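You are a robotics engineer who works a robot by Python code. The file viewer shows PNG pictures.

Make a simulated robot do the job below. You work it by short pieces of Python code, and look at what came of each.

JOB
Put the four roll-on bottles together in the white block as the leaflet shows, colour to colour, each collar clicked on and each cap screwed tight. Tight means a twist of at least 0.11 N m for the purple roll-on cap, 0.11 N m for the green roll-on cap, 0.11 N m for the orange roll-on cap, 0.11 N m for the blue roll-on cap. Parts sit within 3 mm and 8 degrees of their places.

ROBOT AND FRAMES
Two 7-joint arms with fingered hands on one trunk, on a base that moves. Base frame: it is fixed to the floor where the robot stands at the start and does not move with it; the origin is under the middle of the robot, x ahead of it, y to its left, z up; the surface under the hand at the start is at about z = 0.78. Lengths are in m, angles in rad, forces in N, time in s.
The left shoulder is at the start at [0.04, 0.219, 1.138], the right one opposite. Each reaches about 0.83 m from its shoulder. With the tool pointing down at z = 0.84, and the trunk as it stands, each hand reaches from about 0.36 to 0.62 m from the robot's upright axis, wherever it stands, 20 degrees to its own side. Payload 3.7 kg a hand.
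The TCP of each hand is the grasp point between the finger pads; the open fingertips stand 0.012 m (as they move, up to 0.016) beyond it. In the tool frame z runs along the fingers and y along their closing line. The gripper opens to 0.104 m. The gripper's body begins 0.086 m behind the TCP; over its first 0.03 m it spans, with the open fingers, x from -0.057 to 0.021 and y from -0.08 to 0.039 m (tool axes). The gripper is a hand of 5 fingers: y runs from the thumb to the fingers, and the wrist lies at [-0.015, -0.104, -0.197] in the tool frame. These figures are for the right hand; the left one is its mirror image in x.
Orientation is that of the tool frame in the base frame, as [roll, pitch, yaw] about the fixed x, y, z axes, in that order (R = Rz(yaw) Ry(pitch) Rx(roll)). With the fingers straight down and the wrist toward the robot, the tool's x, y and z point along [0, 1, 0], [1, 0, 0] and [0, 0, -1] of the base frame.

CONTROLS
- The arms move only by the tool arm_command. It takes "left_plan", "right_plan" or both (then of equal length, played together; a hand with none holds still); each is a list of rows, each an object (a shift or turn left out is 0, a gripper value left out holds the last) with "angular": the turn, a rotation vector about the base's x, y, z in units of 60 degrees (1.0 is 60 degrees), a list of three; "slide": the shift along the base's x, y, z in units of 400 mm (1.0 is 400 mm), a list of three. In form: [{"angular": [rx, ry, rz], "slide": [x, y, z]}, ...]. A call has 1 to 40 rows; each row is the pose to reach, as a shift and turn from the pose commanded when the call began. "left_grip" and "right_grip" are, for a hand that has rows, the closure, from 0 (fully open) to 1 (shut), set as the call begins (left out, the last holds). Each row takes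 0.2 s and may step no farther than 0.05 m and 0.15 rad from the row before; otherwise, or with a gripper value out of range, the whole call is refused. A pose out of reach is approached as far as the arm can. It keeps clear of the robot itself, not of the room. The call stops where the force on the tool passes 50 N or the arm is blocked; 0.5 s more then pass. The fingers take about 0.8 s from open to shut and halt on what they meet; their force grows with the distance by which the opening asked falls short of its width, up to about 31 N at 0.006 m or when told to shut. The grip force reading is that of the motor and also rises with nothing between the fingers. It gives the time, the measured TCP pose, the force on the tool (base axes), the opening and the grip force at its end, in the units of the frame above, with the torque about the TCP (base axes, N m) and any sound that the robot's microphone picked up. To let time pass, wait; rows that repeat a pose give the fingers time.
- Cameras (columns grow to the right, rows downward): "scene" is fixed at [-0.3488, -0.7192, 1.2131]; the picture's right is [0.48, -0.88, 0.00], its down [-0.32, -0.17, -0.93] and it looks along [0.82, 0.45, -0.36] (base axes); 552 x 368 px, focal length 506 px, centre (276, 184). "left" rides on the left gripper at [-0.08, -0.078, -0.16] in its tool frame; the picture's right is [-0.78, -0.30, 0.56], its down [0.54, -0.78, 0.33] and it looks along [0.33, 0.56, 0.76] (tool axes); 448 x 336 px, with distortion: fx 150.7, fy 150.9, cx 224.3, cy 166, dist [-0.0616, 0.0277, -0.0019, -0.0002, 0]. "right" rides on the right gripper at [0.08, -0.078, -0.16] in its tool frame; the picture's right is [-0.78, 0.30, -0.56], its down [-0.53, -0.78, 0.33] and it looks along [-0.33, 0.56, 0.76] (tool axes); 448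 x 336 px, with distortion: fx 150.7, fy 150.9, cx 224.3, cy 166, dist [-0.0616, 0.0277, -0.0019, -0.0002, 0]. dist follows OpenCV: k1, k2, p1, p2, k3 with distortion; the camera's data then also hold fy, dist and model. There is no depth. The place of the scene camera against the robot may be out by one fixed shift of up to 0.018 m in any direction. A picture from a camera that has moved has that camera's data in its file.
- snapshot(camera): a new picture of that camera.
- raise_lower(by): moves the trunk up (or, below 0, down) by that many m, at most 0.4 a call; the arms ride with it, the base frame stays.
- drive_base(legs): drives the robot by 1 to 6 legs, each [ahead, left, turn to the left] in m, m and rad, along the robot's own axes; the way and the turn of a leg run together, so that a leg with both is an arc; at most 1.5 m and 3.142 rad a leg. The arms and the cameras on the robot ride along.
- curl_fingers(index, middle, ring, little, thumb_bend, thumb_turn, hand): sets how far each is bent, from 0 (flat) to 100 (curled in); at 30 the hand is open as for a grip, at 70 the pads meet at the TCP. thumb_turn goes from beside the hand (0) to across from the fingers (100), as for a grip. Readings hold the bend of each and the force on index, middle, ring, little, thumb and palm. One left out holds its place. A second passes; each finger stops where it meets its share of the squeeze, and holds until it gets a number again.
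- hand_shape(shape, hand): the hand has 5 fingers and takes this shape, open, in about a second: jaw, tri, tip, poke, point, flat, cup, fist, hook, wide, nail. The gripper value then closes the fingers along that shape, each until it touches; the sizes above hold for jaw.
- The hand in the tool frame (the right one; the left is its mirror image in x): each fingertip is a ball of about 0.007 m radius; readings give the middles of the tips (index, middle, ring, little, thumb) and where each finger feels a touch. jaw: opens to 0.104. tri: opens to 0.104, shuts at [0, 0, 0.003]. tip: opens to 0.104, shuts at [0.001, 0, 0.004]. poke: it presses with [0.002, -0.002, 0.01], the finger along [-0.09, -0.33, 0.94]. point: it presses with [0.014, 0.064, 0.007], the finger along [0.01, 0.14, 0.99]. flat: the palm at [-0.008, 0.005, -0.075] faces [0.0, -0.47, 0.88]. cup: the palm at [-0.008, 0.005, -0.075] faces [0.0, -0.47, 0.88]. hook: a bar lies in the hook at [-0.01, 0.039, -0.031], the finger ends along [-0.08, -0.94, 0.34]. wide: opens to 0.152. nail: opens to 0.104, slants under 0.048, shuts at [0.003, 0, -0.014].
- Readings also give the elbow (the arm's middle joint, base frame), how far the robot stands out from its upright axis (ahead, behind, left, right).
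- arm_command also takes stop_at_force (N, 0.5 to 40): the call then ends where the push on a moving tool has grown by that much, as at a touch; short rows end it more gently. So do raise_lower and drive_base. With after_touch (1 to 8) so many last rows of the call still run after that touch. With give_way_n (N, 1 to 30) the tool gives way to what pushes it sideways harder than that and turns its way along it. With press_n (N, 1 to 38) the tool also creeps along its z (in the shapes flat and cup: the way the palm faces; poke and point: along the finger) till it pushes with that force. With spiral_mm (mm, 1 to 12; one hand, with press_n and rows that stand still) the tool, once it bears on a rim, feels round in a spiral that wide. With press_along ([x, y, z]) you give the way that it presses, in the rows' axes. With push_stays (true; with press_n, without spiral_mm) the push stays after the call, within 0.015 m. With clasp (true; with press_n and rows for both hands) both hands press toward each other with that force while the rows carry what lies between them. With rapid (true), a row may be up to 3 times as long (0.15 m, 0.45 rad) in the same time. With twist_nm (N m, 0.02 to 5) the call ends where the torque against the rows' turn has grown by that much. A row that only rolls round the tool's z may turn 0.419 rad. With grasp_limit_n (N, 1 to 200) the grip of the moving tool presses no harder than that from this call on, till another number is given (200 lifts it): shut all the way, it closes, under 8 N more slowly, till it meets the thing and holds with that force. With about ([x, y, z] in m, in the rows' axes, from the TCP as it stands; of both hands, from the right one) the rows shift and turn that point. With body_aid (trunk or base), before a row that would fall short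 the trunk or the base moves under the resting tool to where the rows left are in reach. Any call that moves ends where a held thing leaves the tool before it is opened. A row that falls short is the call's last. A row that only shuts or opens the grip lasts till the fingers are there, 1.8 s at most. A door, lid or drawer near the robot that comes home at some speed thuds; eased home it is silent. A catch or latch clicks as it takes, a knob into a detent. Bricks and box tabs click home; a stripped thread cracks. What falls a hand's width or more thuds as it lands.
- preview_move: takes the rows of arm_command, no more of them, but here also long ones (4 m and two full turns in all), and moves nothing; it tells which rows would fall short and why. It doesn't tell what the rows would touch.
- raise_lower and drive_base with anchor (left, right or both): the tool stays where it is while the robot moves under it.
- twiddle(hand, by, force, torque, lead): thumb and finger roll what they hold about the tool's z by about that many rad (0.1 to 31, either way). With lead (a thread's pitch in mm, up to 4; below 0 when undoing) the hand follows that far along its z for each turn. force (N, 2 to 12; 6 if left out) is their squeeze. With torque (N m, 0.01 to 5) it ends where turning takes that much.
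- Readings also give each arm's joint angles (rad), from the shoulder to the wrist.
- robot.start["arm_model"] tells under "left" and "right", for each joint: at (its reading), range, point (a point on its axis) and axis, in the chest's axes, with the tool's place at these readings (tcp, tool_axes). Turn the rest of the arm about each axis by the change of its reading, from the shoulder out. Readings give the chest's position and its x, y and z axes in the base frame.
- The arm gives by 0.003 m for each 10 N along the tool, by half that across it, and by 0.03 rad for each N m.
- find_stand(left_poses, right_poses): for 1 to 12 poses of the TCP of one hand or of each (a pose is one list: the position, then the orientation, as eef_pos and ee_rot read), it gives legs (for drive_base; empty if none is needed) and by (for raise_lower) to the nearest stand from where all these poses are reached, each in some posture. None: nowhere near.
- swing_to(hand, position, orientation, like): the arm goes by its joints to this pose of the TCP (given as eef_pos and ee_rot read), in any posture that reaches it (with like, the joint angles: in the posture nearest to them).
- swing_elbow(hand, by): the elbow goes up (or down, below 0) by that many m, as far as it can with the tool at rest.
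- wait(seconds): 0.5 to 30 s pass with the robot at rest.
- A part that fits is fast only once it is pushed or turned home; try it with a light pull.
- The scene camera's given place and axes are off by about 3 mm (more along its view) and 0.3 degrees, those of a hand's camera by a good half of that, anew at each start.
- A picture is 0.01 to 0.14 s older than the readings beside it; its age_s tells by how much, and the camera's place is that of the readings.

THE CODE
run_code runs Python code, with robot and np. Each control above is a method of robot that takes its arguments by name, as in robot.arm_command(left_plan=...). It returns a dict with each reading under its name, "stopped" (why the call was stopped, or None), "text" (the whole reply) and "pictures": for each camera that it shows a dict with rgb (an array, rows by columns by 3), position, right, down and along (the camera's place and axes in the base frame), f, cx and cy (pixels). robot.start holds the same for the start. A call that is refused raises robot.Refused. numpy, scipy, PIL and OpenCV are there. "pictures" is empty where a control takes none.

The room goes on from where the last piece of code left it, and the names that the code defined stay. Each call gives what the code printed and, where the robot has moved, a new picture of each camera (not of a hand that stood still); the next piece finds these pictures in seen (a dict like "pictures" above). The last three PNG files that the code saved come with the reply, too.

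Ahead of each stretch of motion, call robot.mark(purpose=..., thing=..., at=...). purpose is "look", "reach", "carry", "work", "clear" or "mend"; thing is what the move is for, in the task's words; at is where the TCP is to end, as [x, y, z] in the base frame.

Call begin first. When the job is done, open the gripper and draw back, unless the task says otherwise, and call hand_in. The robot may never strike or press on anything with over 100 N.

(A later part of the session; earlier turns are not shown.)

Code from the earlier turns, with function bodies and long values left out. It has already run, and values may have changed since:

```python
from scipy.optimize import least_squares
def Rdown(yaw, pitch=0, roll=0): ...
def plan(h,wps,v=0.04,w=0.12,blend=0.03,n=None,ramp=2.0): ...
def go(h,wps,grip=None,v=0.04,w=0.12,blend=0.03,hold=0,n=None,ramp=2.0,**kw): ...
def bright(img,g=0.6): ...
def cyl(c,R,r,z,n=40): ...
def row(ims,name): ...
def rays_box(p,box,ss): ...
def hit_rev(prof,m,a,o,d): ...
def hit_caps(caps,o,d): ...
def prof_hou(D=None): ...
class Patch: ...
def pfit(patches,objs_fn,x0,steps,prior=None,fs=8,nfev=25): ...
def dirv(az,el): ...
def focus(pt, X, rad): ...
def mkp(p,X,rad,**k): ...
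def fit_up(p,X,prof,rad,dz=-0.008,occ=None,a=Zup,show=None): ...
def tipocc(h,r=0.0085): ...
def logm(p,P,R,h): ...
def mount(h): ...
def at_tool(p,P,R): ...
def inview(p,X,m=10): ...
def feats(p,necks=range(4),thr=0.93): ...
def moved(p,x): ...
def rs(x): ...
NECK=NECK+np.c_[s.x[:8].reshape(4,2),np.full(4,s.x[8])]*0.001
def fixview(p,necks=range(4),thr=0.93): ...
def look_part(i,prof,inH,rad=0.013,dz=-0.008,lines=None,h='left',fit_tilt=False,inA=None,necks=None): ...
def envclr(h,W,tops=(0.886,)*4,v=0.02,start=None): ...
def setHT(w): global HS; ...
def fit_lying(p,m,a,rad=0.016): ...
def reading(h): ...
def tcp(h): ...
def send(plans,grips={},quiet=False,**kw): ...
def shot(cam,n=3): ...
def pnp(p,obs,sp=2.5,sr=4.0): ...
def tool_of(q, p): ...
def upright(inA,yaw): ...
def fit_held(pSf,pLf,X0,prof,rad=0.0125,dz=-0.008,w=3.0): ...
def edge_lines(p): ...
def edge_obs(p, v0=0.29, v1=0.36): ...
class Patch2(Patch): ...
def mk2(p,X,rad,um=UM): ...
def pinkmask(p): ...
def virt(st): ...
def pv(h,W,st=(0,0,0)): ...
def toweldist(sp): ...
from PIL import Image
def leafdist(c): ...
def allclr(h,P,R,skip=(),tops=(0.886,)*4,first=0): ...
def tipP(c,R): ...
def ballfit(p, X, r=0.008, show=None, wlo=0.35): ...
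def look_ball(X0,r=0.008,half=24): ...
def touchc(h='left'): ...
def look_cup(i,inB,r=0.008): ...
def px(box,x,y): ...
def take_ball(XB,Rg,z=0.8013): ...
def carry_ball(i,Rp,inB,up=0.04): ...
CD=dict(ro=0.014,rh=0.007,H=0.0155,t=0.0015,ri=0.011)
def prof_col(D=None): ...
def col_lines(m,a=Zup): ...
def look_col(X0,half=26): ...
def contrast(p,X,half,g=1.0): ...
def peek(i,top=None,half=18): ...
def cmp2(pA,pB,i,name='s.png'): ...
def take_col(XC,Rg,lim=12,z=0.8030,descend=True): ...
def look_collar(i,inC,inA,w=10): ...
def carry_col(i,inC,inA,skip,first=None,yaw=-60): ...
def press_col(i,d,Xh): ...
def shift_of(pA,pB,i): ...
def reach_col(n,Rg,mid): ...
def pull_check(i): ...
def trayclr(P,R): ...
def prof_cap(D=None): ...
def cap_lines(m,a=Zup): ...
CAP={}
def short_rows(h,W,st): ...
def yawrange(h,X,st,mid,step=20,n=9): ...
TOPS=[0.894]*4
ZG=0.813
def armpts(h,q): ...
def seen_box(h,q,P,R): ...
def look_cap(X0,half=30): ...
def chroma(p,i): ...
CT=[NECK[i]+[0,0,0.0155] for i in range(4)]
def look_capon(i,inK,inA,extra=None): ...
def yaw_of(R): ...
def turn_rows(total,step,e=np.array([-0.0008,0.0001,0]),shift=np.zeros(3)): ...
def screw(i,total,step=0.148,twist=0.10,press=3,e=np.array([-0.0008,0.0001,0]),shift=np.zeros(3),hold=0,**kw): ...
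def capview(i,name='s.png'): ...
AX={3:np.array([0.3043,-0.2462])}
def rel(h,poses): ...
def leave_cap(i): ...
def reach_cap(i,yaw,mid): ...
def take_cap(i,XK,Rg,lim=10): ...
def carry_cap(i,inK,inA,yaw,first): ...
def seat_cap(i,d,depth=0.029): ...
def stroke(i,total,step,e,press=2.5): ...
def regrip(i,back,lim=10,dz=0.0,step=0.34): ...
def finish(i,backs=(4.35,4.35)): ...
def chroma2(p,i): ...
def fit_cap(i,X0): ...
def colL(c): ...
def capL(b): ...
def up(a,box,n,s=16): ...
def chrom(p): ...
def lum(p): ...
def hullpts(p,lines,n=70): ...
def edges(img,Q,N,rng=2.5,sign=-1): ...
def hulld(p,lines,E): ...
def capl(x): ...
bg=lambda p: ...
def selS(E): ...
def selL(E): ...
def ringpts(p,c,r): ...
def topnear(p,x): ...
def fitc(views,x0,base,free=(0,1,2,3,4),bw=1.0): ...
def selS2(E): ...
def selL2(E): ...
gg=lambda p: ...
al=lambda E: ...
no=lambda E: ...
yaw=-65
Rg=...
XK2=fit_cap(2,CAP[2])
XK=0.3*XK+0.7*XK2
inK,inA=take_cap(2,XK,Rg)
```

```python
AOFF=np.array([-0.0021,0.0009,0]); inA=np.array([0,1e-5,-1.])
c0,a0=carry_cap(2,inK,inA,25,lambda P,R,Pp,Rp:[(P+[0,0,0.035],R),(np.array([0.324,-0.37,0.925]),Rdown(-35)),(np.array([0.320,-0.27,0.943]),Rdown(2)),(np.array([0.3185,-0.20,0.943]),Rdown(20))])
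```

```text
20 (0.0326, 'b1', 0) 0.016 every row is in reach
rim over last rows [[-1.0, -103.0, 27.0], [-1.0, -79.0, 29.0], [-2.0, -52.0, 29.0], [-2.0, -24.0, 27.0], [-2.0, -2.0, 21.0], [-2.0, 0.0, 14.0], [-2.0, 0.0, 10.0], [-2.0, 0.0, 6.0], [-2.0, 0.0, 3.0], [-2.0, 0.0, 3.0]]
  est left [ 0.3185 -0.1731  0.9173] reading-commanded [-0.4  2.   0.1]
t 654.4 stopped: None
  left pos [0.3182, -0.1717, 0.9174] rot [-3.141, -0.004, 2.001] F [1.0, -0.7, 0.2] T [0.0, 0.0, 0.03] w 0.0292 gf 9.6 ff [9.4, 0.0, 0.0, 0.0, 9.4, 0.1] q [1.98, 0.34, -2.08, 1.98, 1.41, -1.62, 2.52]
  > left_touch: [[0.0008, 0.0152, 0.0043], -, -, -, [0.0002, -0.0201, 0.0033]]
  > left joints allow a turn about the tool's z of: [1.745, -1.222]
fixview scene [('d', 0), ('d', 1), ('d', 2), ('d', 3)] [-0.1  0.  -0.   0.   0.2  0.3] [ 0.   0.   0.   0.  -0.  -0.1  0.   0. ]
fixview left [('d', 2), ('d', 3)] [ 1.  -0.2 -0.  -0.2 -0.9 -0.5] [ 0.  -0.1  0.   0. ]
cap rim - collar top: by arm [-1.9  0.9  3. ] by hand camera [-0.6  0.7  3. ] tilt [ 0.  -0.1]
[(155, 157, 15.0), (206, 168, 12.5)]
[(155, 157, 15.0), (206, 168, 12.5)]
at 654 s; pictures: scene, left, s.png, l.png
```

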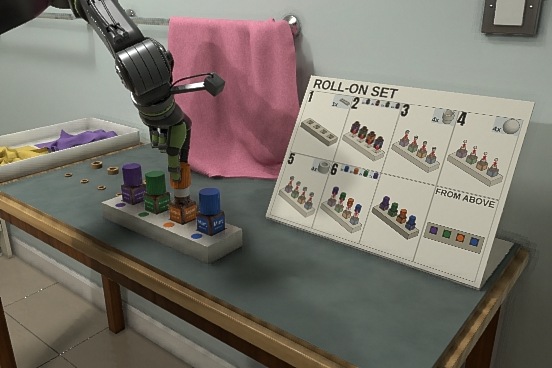

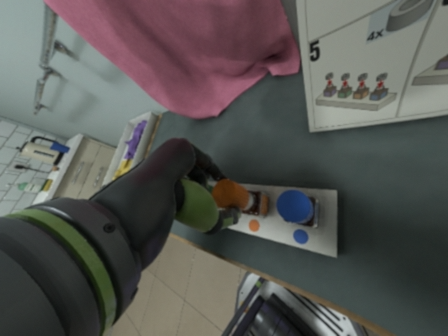

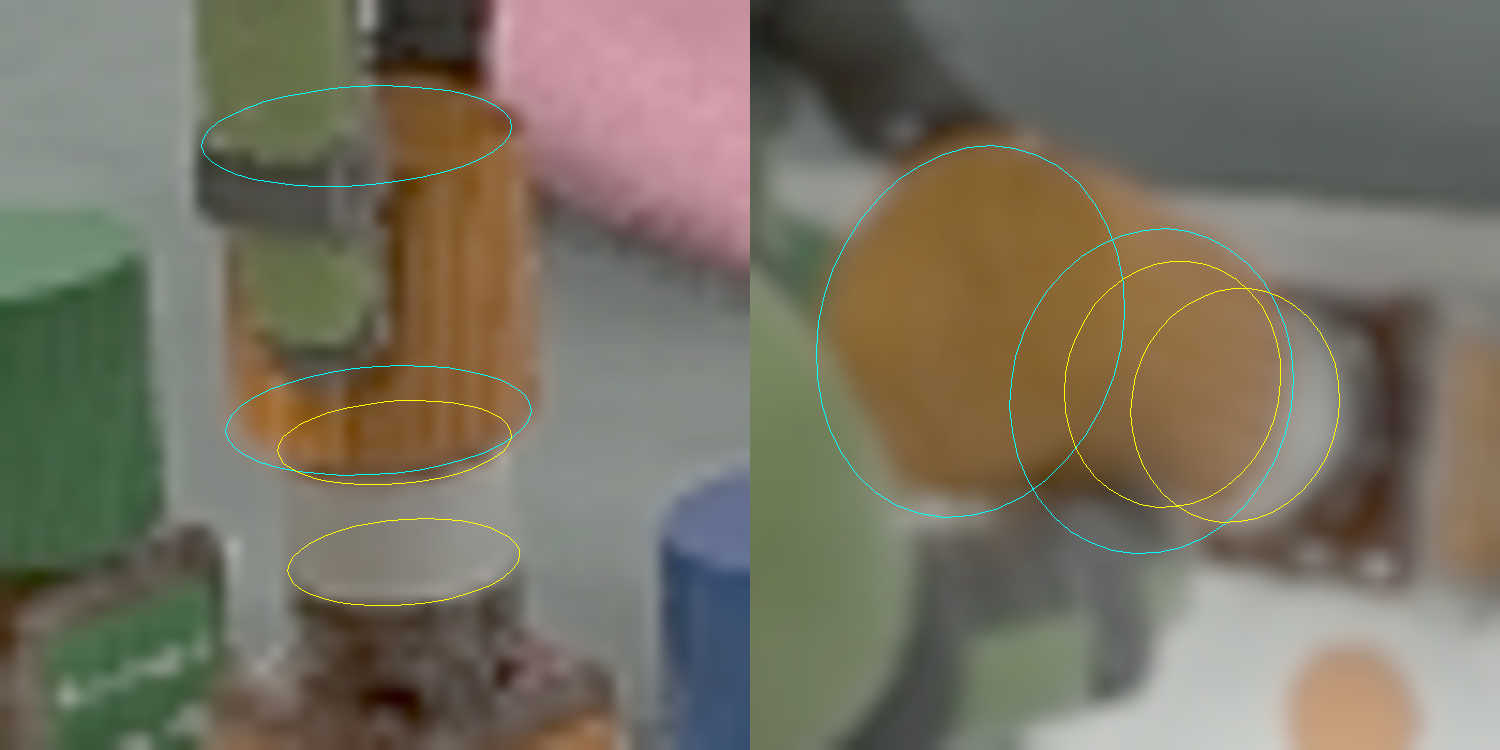

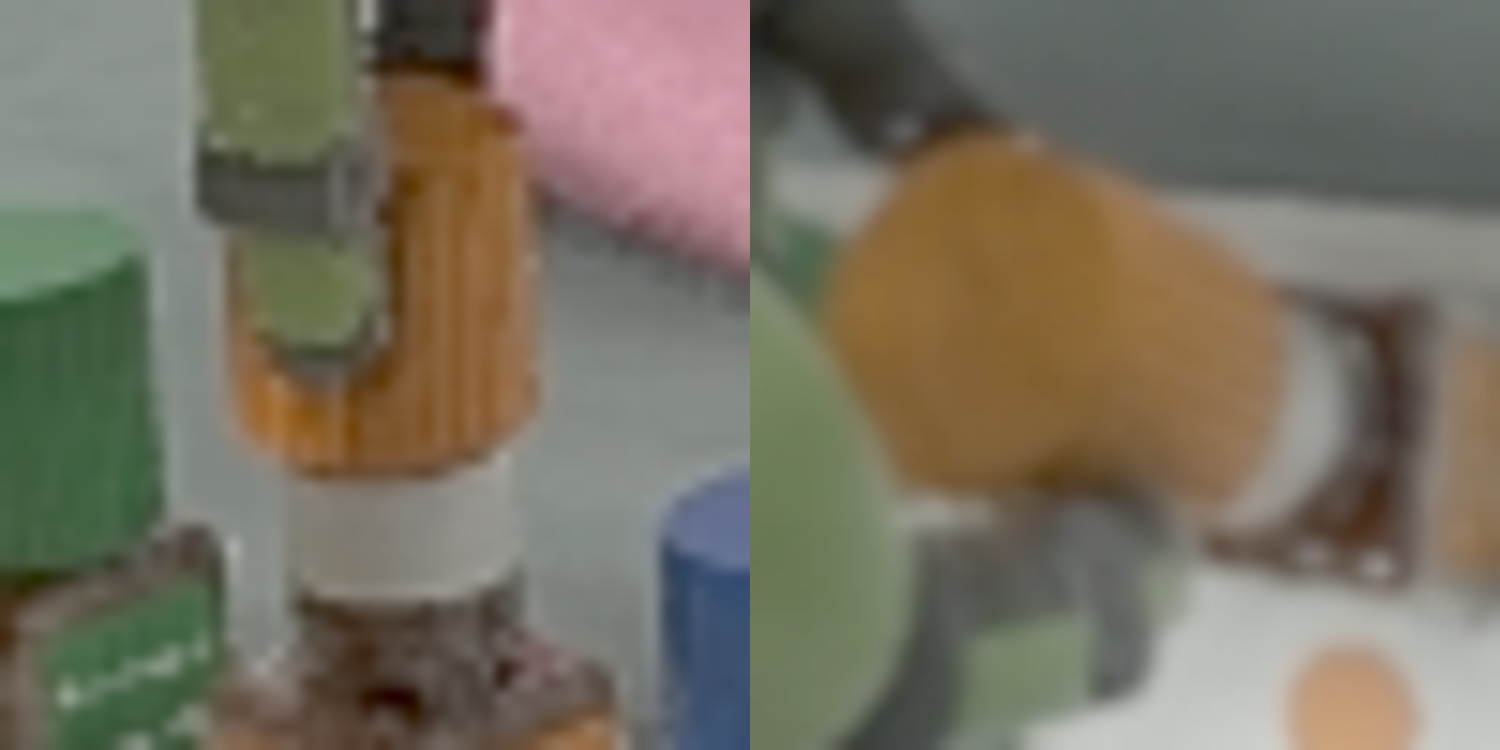

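```python
pS=shot('scene',16); pL=shot('left',16); P,R=tcp('left'); pT=at_tool(pL,P,R)
pSf=fixview(pS,[],0.9); pLf=fixview(pT,[],0.7)
rb=lambda p:p['rgb'][...,0].astype(float)-p['rgb'][...,2]
def sS(E): u=(E-[155,157]+0.5)*15; return ((u[:,0]>400)&(u[:,1]<110))|(u[:,1]>260)
def sS2(E): u=(E-[155,157]+0.5)*15; return u[:,0]>410
def sL(E): u=(E-[206,168]+0.5)*12.5; return ((u[:,1]<300))|((u[:,0]>470)&(u[:,1]<520))
def sL2(E): u=(E-[206,168]+0.5)*12.5; return u[:,1]<380
x,ims=fitc([(pSf,rb(pSf),sS,lum(pSf),no),(pLf,rb(pLf),sL,-lum(pLf),no)],np.r_[CT[2]+[0,0.001,0.003],0,0],CT[2]); row(ims,'s.png')
x2,_=fitc([(pSf,rb(pSf),sS,lum(pSf),no),(pLf,rb(pLf),sL,-lum(pLf),no)],np.r_[CT[2]+[0,0.001,0.003],0,0],CT[2],free=(0,1,2))
br=lambda p:-rb(p); b3=np.r_[NECK[3][:2],0.862]
xb,ims=fitc([(pSf,br(pSf),al,lum(pSf),al),(pLf,br(pLf),al,br(pLf),no)],np.r_[b3,0,0],b3)
c=NECK[2].copy()
for it in range(3):
    Ec=[edges(lum(p),*ringpts(p,c,CD['ro']),rng=2.0) for p in (pSf,pLf)]
    s=least_squares(lambda y:np.concatenate([hulld(p,[cyl(NECK[2]+y*0.001,np.eye(3),CD['ro'],0,80)],E) for p,E in zip((pSf,pLf),Ec)]+[[y[2]*0.5]]),np.zeros(3)+0.01,loss='soft_l1',f_scale=0.2)
    c=NECK[2]+s.x*0.001
print('collar bottom - NECK',s.x.round(2),np.sqrt(np.mean(s.fun**2)).round(2))
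row(ims,'l.png')
```

```text
fixview scene [('d', 0), ('d', 1), ('d', 2), ('d', 3)] [-0.1  0.  -0.   0.   0.2  0.3] [ 0.   0.   0.   0.  -0.  -0.1  0.   0. ]
fixview left [('d', 2), ('d', 3)] [ 1.  -0.2 -0.  -0.2 -0.9 -0.5] [ 0.  -0.1  0.   0. ]
rim-base [0.68 0.91 3.63] tilt [-0.6 -2.9] bias [ 0.05 -0.27] rms 0.25
[(155, 152, 14.583333333333334), (207, 171, 14.583333333333334)]
rim-base [0.76 0.44 3.18] tilt [0. 0.] bias [ 0.08 -0.4 ] rms 0.27
rim-base [-0.42  0.22 -0.28] tilt [ 0.4 -0.2] bias [-0.1  -0.55] rms 0.25
collar bottom - NECK [-0.06 -0.83  0.4 ] 0.12
[(185, 178, 14.583333333333334), (271, 183, 14.583333333333334)]
at 654 s; pictures: s.png, l.png
```

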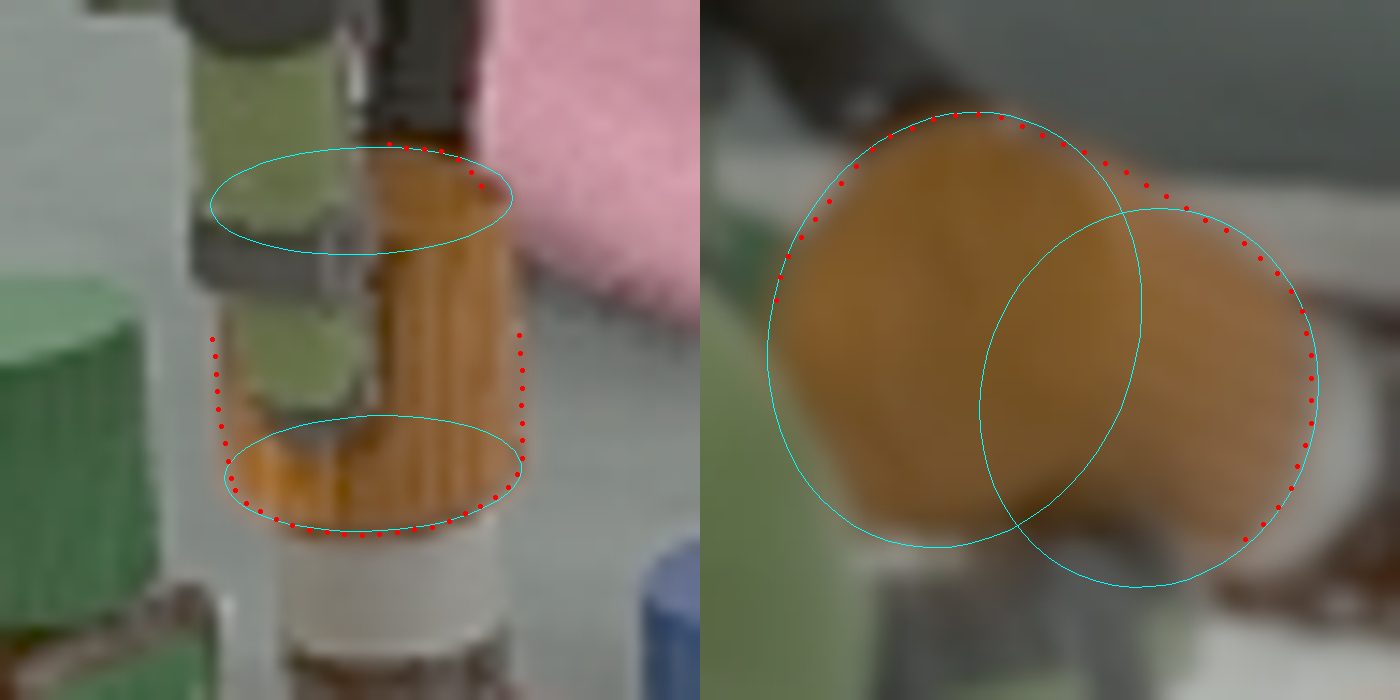

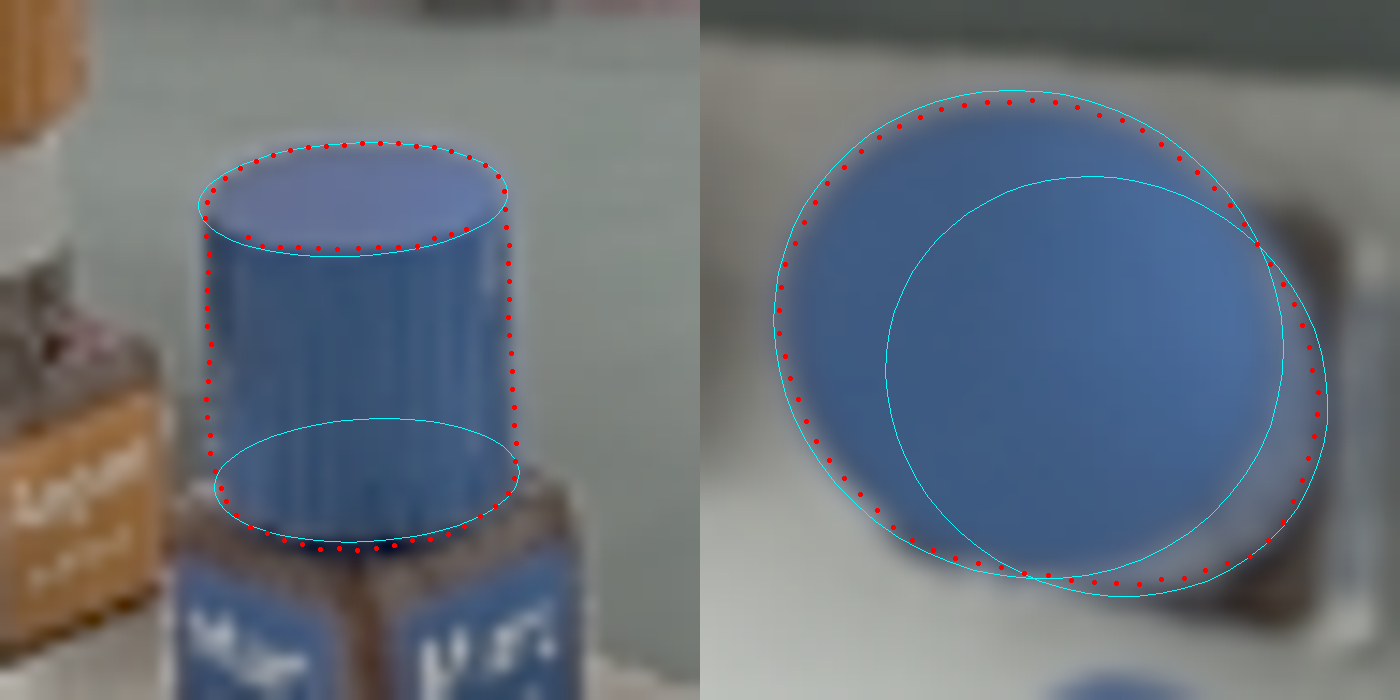

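```python
tr=seat_cap(2,[-0.0001,-0.0016]); look_capon(2,inK,inA)
```

```text
est left [ 0.3184 -0.1748  0.8921] reading-commanded [ 0.1 -0.2 -0. ]
t 656.6 stopped: stopped in row 7 (left hand): the force on the tool changed by as much as was asked; the commanded pose now lies on the row's line, as far along as the tool got
  left pos [0.3185, -0.1749, 0.8921] rot [3.14, -0.004, 2.001] F [1.1, 1.2, 2.4] T [-0.01, -0.03, 0.0] w 0.0295 gf 10.2 ff [10.1, 0.1, 0.0, 0.0, 9.2, 0.0] q [1.92, 0.32, -2.1, 1.97, 1.36, -1.6, 2.55]
  > left_touch: [[0.0007, 0.015, 0.0039], -, -, -, [-0.0013, -0.0188, 0.0026]]
  > left joints allow a turn about the tool's z of: [1.745, -1.047]
  > stopped in row 7 (left hand): the force on the tool changed by as much as was asked; the commanded pose now lies on the row's line, as far along as the tool got
travel [  0.3  -3.2 -25.3]
fixview scene [('d', 0), ('d', 1), ('d', 2)] [-0.1  0.  -0.   0.   0.2  0.2] [-0. -0. -0.  0. -0.  0.]
fixview left [('d', 2)] [ 0.7 -0.1 -0.1 -0.2 -0.6 -0.3] [ 0.  -0.1]
cap rim - collar top: by arm [ -1.9  -0.7 -22.2] by hand camera [ -1.1  -0.9 -22.2] tilt [ 0.  -0.1]
[(156, 164, 15.0), (200, 166, 12.5)]
[(156, 164, 15.0), (200, 166, 12.5)]
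at 657 s; pictures: scene, left, s.png, l.png
```

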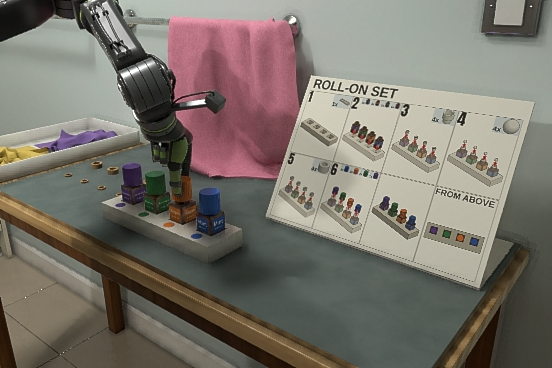

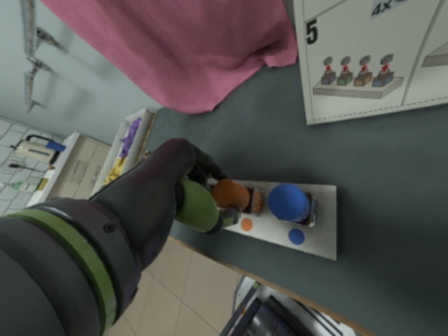

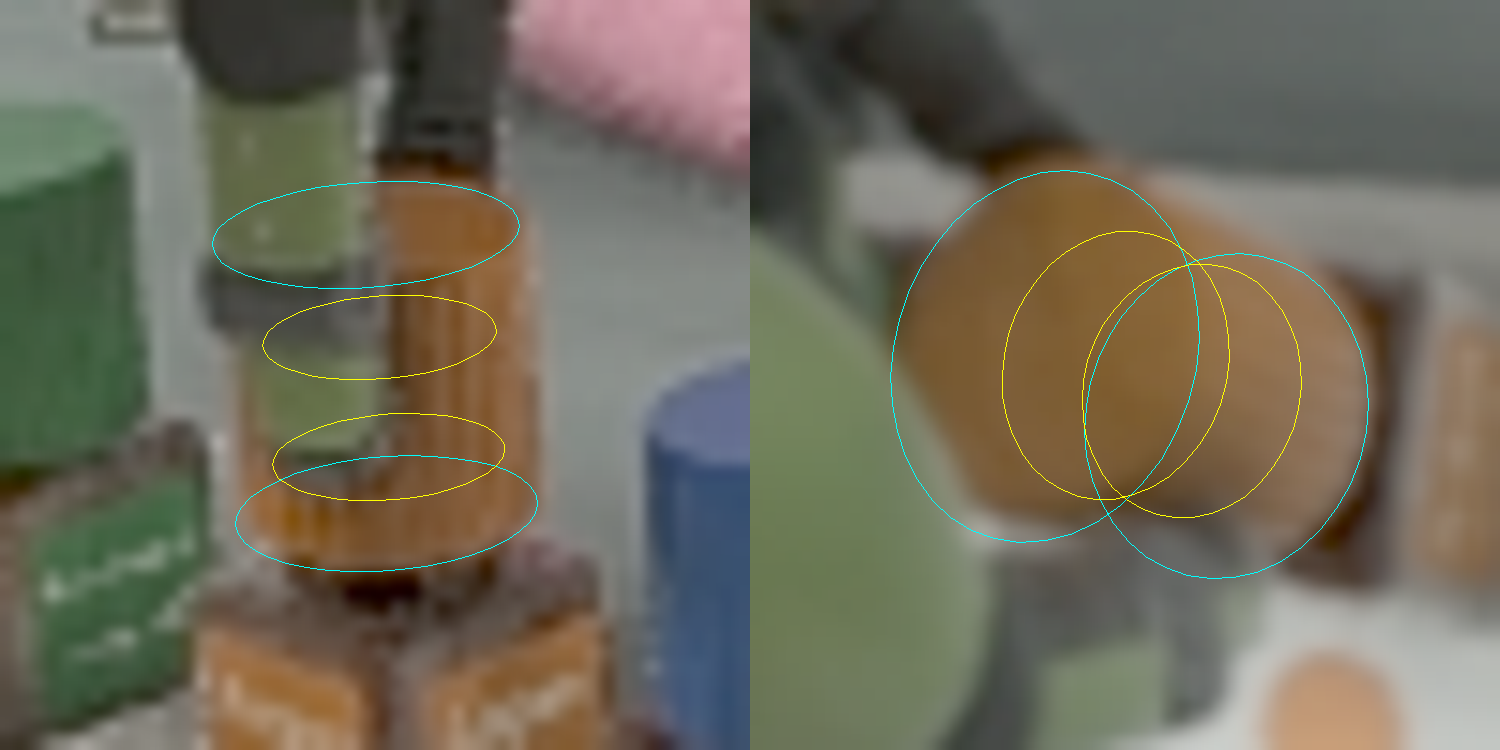

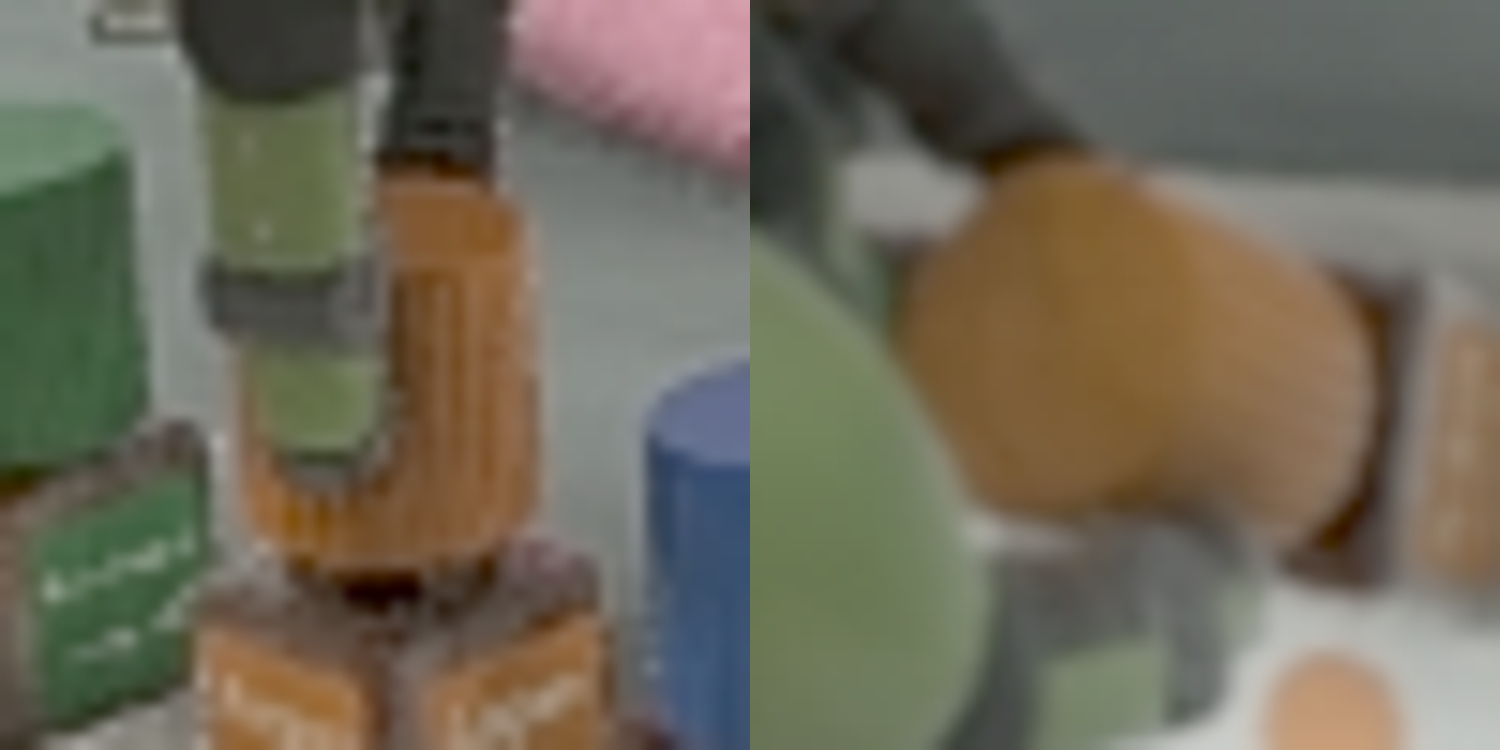

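```python
e=np.array([-0.0002,-0.002,0]); P,R=tcp('left'); AX[2]=(P+R@e)[:2]; print(AX[2]); setHT(0.036)
w=min(allclr('left',*p,skip=('cap2','b2'),tops=TOPS) for p in turn_rows(4.45,0.148,e)); print(w)
if w[0]>0.004: r=stroke(2,4.45,0.148,e); capview(2)
```

```text
[ 0.31670774 -0.17579412]
(0.0097, 'b3', 1)
t 663.3 stopped: None
  left pos [0.3143, -0.1748, 0.8896] rot [3.139, 0.0, -2.447] F [-0.9, -1.0, 1.8] T [0.05, 0.0, 0.02] w 0.0291 gf 9.7 ff [9.6, 0.0, 0.0, 0.0, 9.4, 0.1] q [1.6, 0.31, -1.76, 1.28, 2.02, -1.93, -2.49]
  > left_touch: [[0.0002, 0.0148, 0.004], -, -, -, [-0.0012, -0.0197, 0.0037]]
  > left joints allow a turn about the tool's z of: [0.698, -2.443]
turned 254.9 total 254.9 yaw now 129.8 moved [-4.2  0.1 -2.5] heard None
fixview scene [('d', 1), ('d', 2), ('d', 3)] [-0.1  0.  -0.   0.1  0.2  0.2] [ 0.   0.  -0.  -0.1  0.   0. ]
[(153, 165, 10.714285714285714), (153, 165, 10.714285714285714)]
at 664 s; pictures: scene, left, s.png
```

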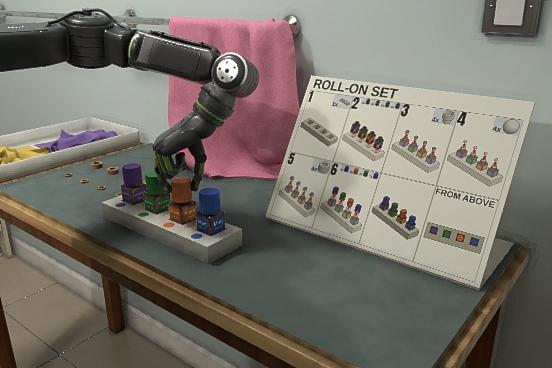

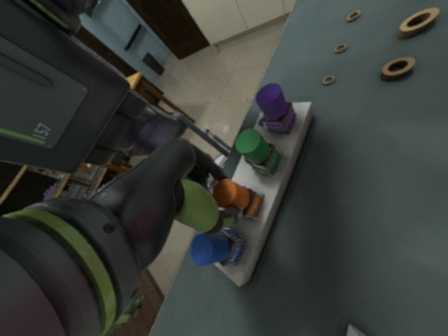

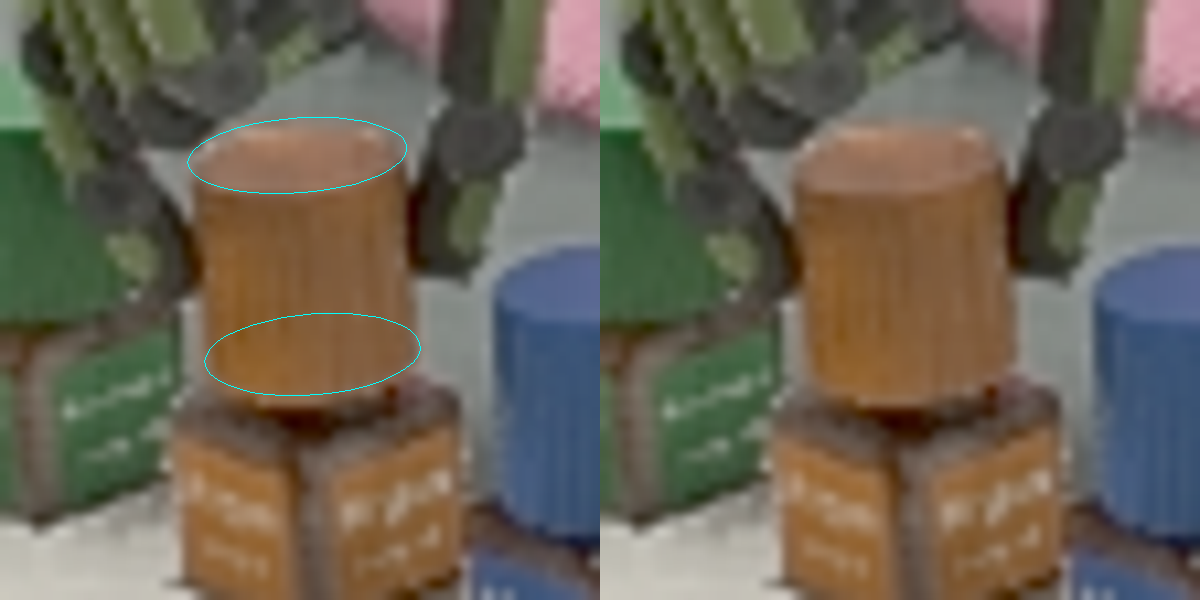

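```python
AX[2]=np.array([0.3165,-0.1759]); r=finish(2)
```

```text
est left [ 0.3166 -0.1758  0.8904] reading-commanded [1.5 1.5 0.1]
t 668.7 stopped: None
  left pos [0.318, -0.1744, 0.8905] rot [-3.137, -0.001, 1.908] F [0.47, 0.12, 0.0] T [0.04, -0.04, 0.01] w 0.0307 gf 10.0 ff [7.9, 0.0, 0.0, 0.0, 6.9, 0.0] q [1.78, 0.42, -1.94, 2.0, 1.21, -1.72, 2.44]
  > left_touch: [[-0.0011, 0.0152, 0.0035], -, -, -, [-0.0002, -0.0199, 0.003]]
  > left joints allow a turn about the tool's z of: [1.745, -0.698]
t 675.1 stopped: None
  left pos [0.317, -0.1754, 0.888] rot [3.137, -0.001, -2.444] F [-1.1, -0.3, 1.5] T [0.0, 0.02, 0.01] w 0.0292 gf 10.3 ff [11.0, 0.1, 0.1, 0.0, 10.1, 0.0] q [1.56, 0.31, -1.69, 1.27, 1.98, -1.97, -2.48]
  > left_touch: [[0.0006, 0.0162, 0.0036], -, -, -, [-0.0006, -0.0188, 0.0013]]
  > left joints allow a turn about the tool's z of: [0.698, -5.061]
turned 249.4 total 504.2 yaw now 130.0 moved [-1.  -1.  -2.5] heard None
  est left [ 0.3165 -0.1759  0.8887] reading-commanded [0.6 0.2 0.2]
t 680.2 stopped: None
  left pos [0.3171, -0.1757, 0.8889] rot [-3.134, 0.003, 1.904] F [0.32, 0.07, -0.23] T [0.03, -0.02, 0.01] w 0.0334 gf 9.9 ff [3.7, 0.0, 0.1, 0.0, 2.8, 0.0] q [1.7, 0.44, -1.86, 2.01, 1.16, -1.79, 2.42]
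  > left_touch: [[0.0, 0.0176, 0.0036], -, -, -, [-0.0004, -0.0182, 0.0028]]
  > left joints allow a turn about the tool's z of: [1.745, -0.698]
t 686.5 stopped: stopped in row 27 (left hand): the torque grew by the amount asked; the commanded pose is now the measured one
  left pos [0.3167, -0.1776, 0.8857] rot [-3.139, 0.001, -1.893] F [0.6, 1.1, -0.2] T [0.0, 0.0, 0.06] w 0.0304 gf 9.9 ff [8.2, 0.1, 0.1, 0.0, 8.6, 0.1] q [1.52, 0.43, -1.64, 1.28, 2.11, -1.79, -2.05]
  > left_touch: [[0.0009, 0.0173, 0.0041], -, -, -, [-0.0025, -0.0185, 0.0029]]
  > left joints allow a turn about the tool's z of: [1.222, -4.538]
  > stopped in row 27 (left hand): the torque grew by the amount asked; the commanded pose is now the measured one
turned 217.6 total 721.8 yaw now 161.5 moved [-0.4 -1.9 -3.2] heard None
fixview scene [('d', 0), ('d', 1), ('d', 2), ('d', 3)] [-0.   0.1 -0.   0.   0.2  0.2] [-0.   0.   0.1  0.  -0.  -0.1 -0.   0. ]
[(153, 165, 10.714285714285714), (153, 165, 10.714285714285714)]
at 686 s; pictures: scene, left, s.png
```

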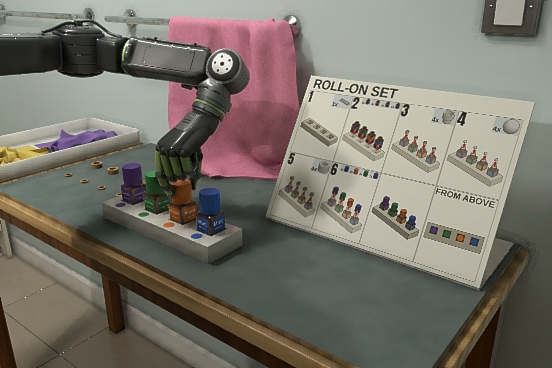

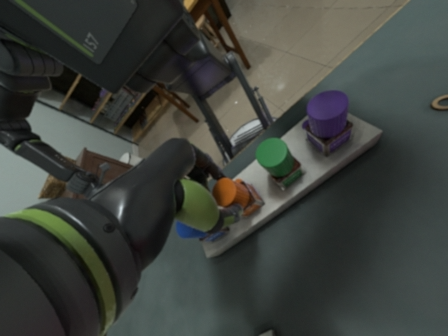

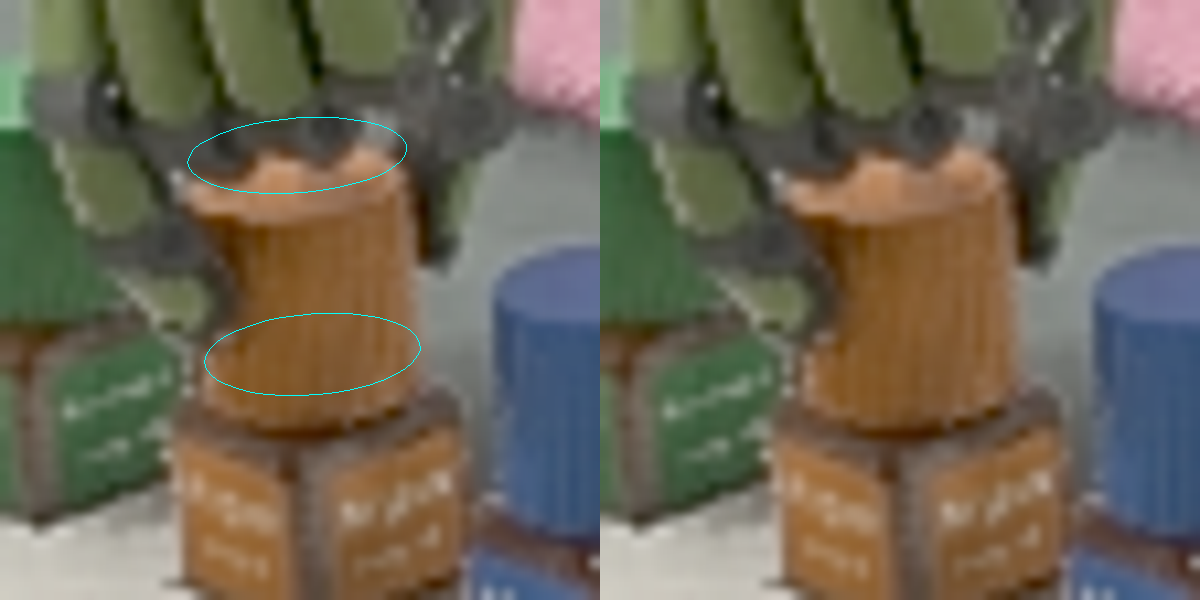

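```python
e=np.array([-0.0006,-0.0006,0]); r=screw(2,0.19,step=0.038,twist=0.14,press=0,e=e,hold=1)
```

```text
est left [ 0.3164 -0.1772  0.8858] reading-commanded [-1.4  1.   0.4]
t 689.0 stopped: None
  left pos [0.3152, -0.1764, 0.8861] rot [-3.134, -0.002, -2.074] F [1.0, 0.7, 0.9] T [-0.03, -0.02, 0.18] w 0.0313 gf 10.2 ff [8.3, 0.0, 0.0, 0.0, 8.8, 0.0] q [1.52, 0.39, -1.64, 1.28, 2.06, -1.86, -2.18]
  > left_touch: [[0.0, 0.0161, 0.0051], -, -, -, [-0.0011, -0.0192, 0.0012]]
  > left joints allow a turn about the tool's z of: [1.047, -4.712]
turned 10.4 total 732.1 yaw now 151.2 moved [-1.5  1.2  0.4] heard None
at 689 s; pictures: scene, left
```

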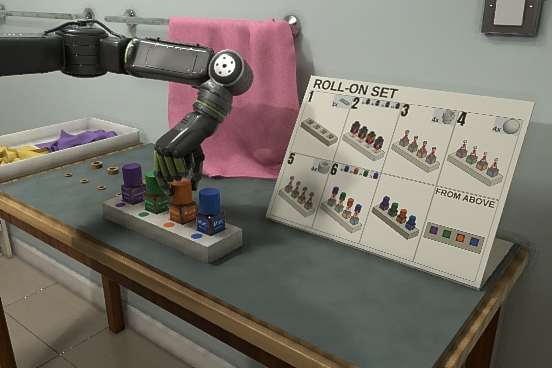

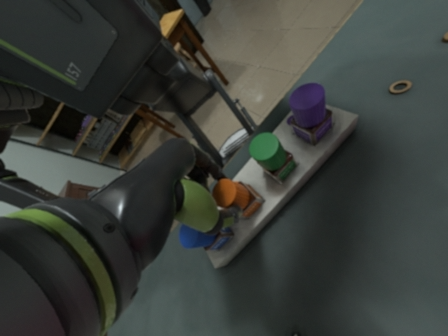

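```python
r=leave_cap(2)
P,R=tcp('left'); setHT(0.104)
for Pe,yaw in (((0.25,-0.08,1.03),220),((0.24,-0.05,1.04),200),((0.22,-0.10,1.03),240),((0.26,0.0,1.03),200),((0.20,-0.15,1.03),250)):
    W=[(P+[-0.005,0,0.04],Rdown(160)),(np.array(Pe),Rdown(yaw))]; ps=plan('left',W,v=0.033,w=0.13)
    print(Pe,yaw,len(ps),min(allclr('left',*p,tops=TOPS) for p in ps),allclr('left',*ps[-1],tops=TOPS),robot.preview_move(left_plan=rel('left',ps))['text'].split('\n')[0][:150])
```

```text
est left [ 0.3159 -0.1771  0.9279] reading-commanded [-1.6  0.4  0.5]
t 691.5 stopped: None
  left pos [0.3148, -0.1768, 0.9283] rot [-3.133, -0.001, -2.082] F [-0.5, 0.3, -0.2] T [0.02, 0.0, -0.02] w 0.0524 gf 0.0 ff [0.0, 0.0, 0.0, 0.0, 0.0, 0.0] q [1.63, 0.39, -1.68, 1.29, 2.16, -1.88, -2.17]
  > left joints allow a turn about the tool's z of: [1.047, -5.236]
fixview scene [('d', 0), ('d', 1), ('d', 2), ('d', 3)] [-0.1  0.  -0.   0.   0.2  0.3] [ 0.   0.   0.   0.  -0.  -0.1  0.   0. ]
[(153, 165, 10.714285714285714), (153, 165, 10.714285714285714)]
(0.25, -0.08, 1.03) 220 12 (0.0407, 'b2', 3) (0.1234, 'b0', 3) every row is in reach
(0.24, -0.05, 1.04) 200 9 (0.0407, 'b2', 3) (0.1336, 'b0', 3) every row is in reach
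(0.22, -0.1, 1.03) 240 14 (0.0411, 'b2', 3) (0.1396, 'b0', 3) every row is in reach
(0.26, 0.0, 1.03) 200 10 (0.0404, 'b2', 3) (0.1253, 'b0', 3) every row is in reach
(0.2, -0.15, 1.03) 250 16 (0.0408, 'b2', 3) (0.1505, 'b1', 3) every row is in reach
at 691 s; pictures: scene, left, s.png
```

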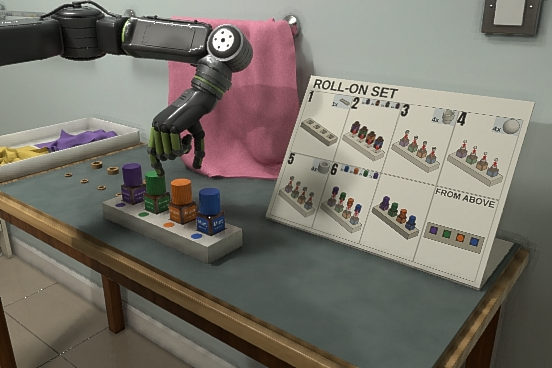

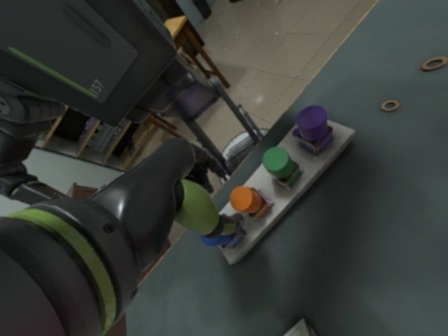

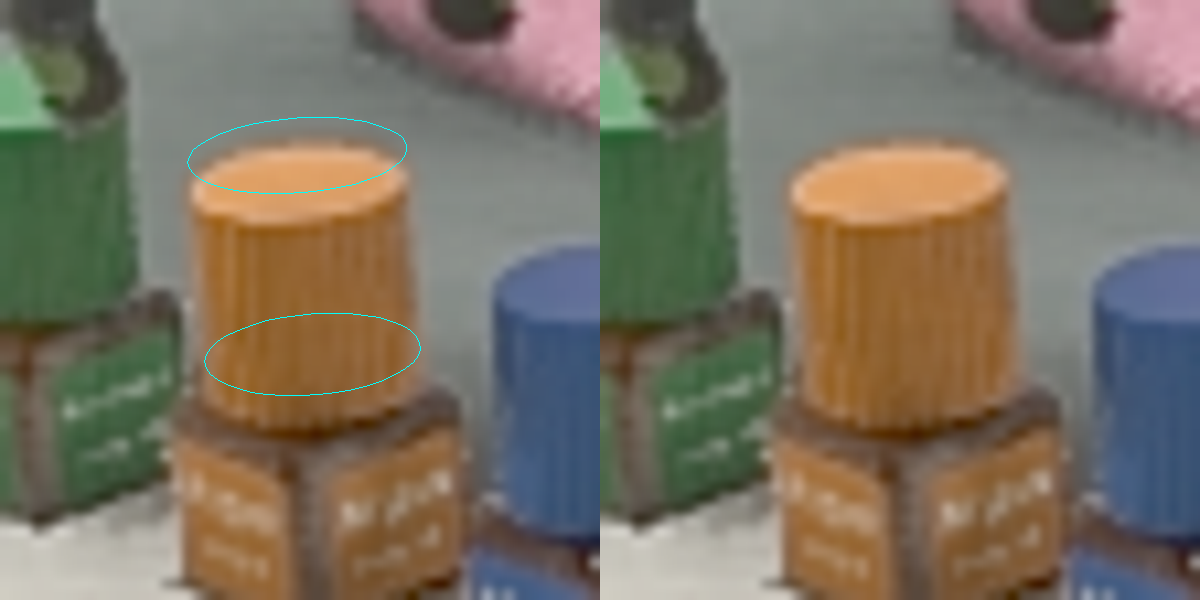

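```python
P,R=tcp('left'); Pe=np.array([0.22,-0.10,1.03]); robot.mark(purpose='clear',thing='orange roll-on cap',at=Pe.tolist())
W=[(P+[-0.005,0,0.04],Rdown(160)),(Pe,Rdown(240))]; r=go('left',W,grip=0.0,v=0.033,w=0.13)
pS=shot('scene',16); pL=shot('left',16)
im=Image.fromarray(bright(pS['rgb'],0.8)); A=im.crop((90,145,260,275)).resize((850,650),Image.BICUBIC); B=im.crop((270,70,540,290)).resize((798,650),Image.BICUBIC); row([A,B],'s.png')
Image.fromarray(bright(pL['rgb'],0.7)).resize((1344,1008),Image.BICUBIC).save('l.png')
print('start pictures',list(robot.start['pictures']))
Image.fromarray(np.vstack([robot.start['pictures']['scene']['rgb'],pS['rgb']]).astype(np.uint8)).resize((1104,1472),Image.BICUBIC).save('c.png')
```

```text
est left [ 0.2198 -0.1001  1.0301] reading-commanded [-0.5 -0.4  0.2]
t 695.3 stopped: None
  left pos [0.2195, -0.1004, 1.0302] rot [-3.14, -0.002, -0.524] F [-0.4, 0.1, 0.7] T [0.04, 0.04, 0.01] w 0.1014 gf 0.1 ff [0.0, 0.1, 0.1, 0.0, 0.1, 0.0] q [2.0, 1.11, -1.69, 2.22, 2.18, -1.09, -0.52]
  > left joints allow a turn about the tool's z of: [2.967, -0.873]
[None, None]
start pictures ['scene', 'right', 'left']
at 695 s; pictures: scene, left, s.png, l.png, c.png
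```

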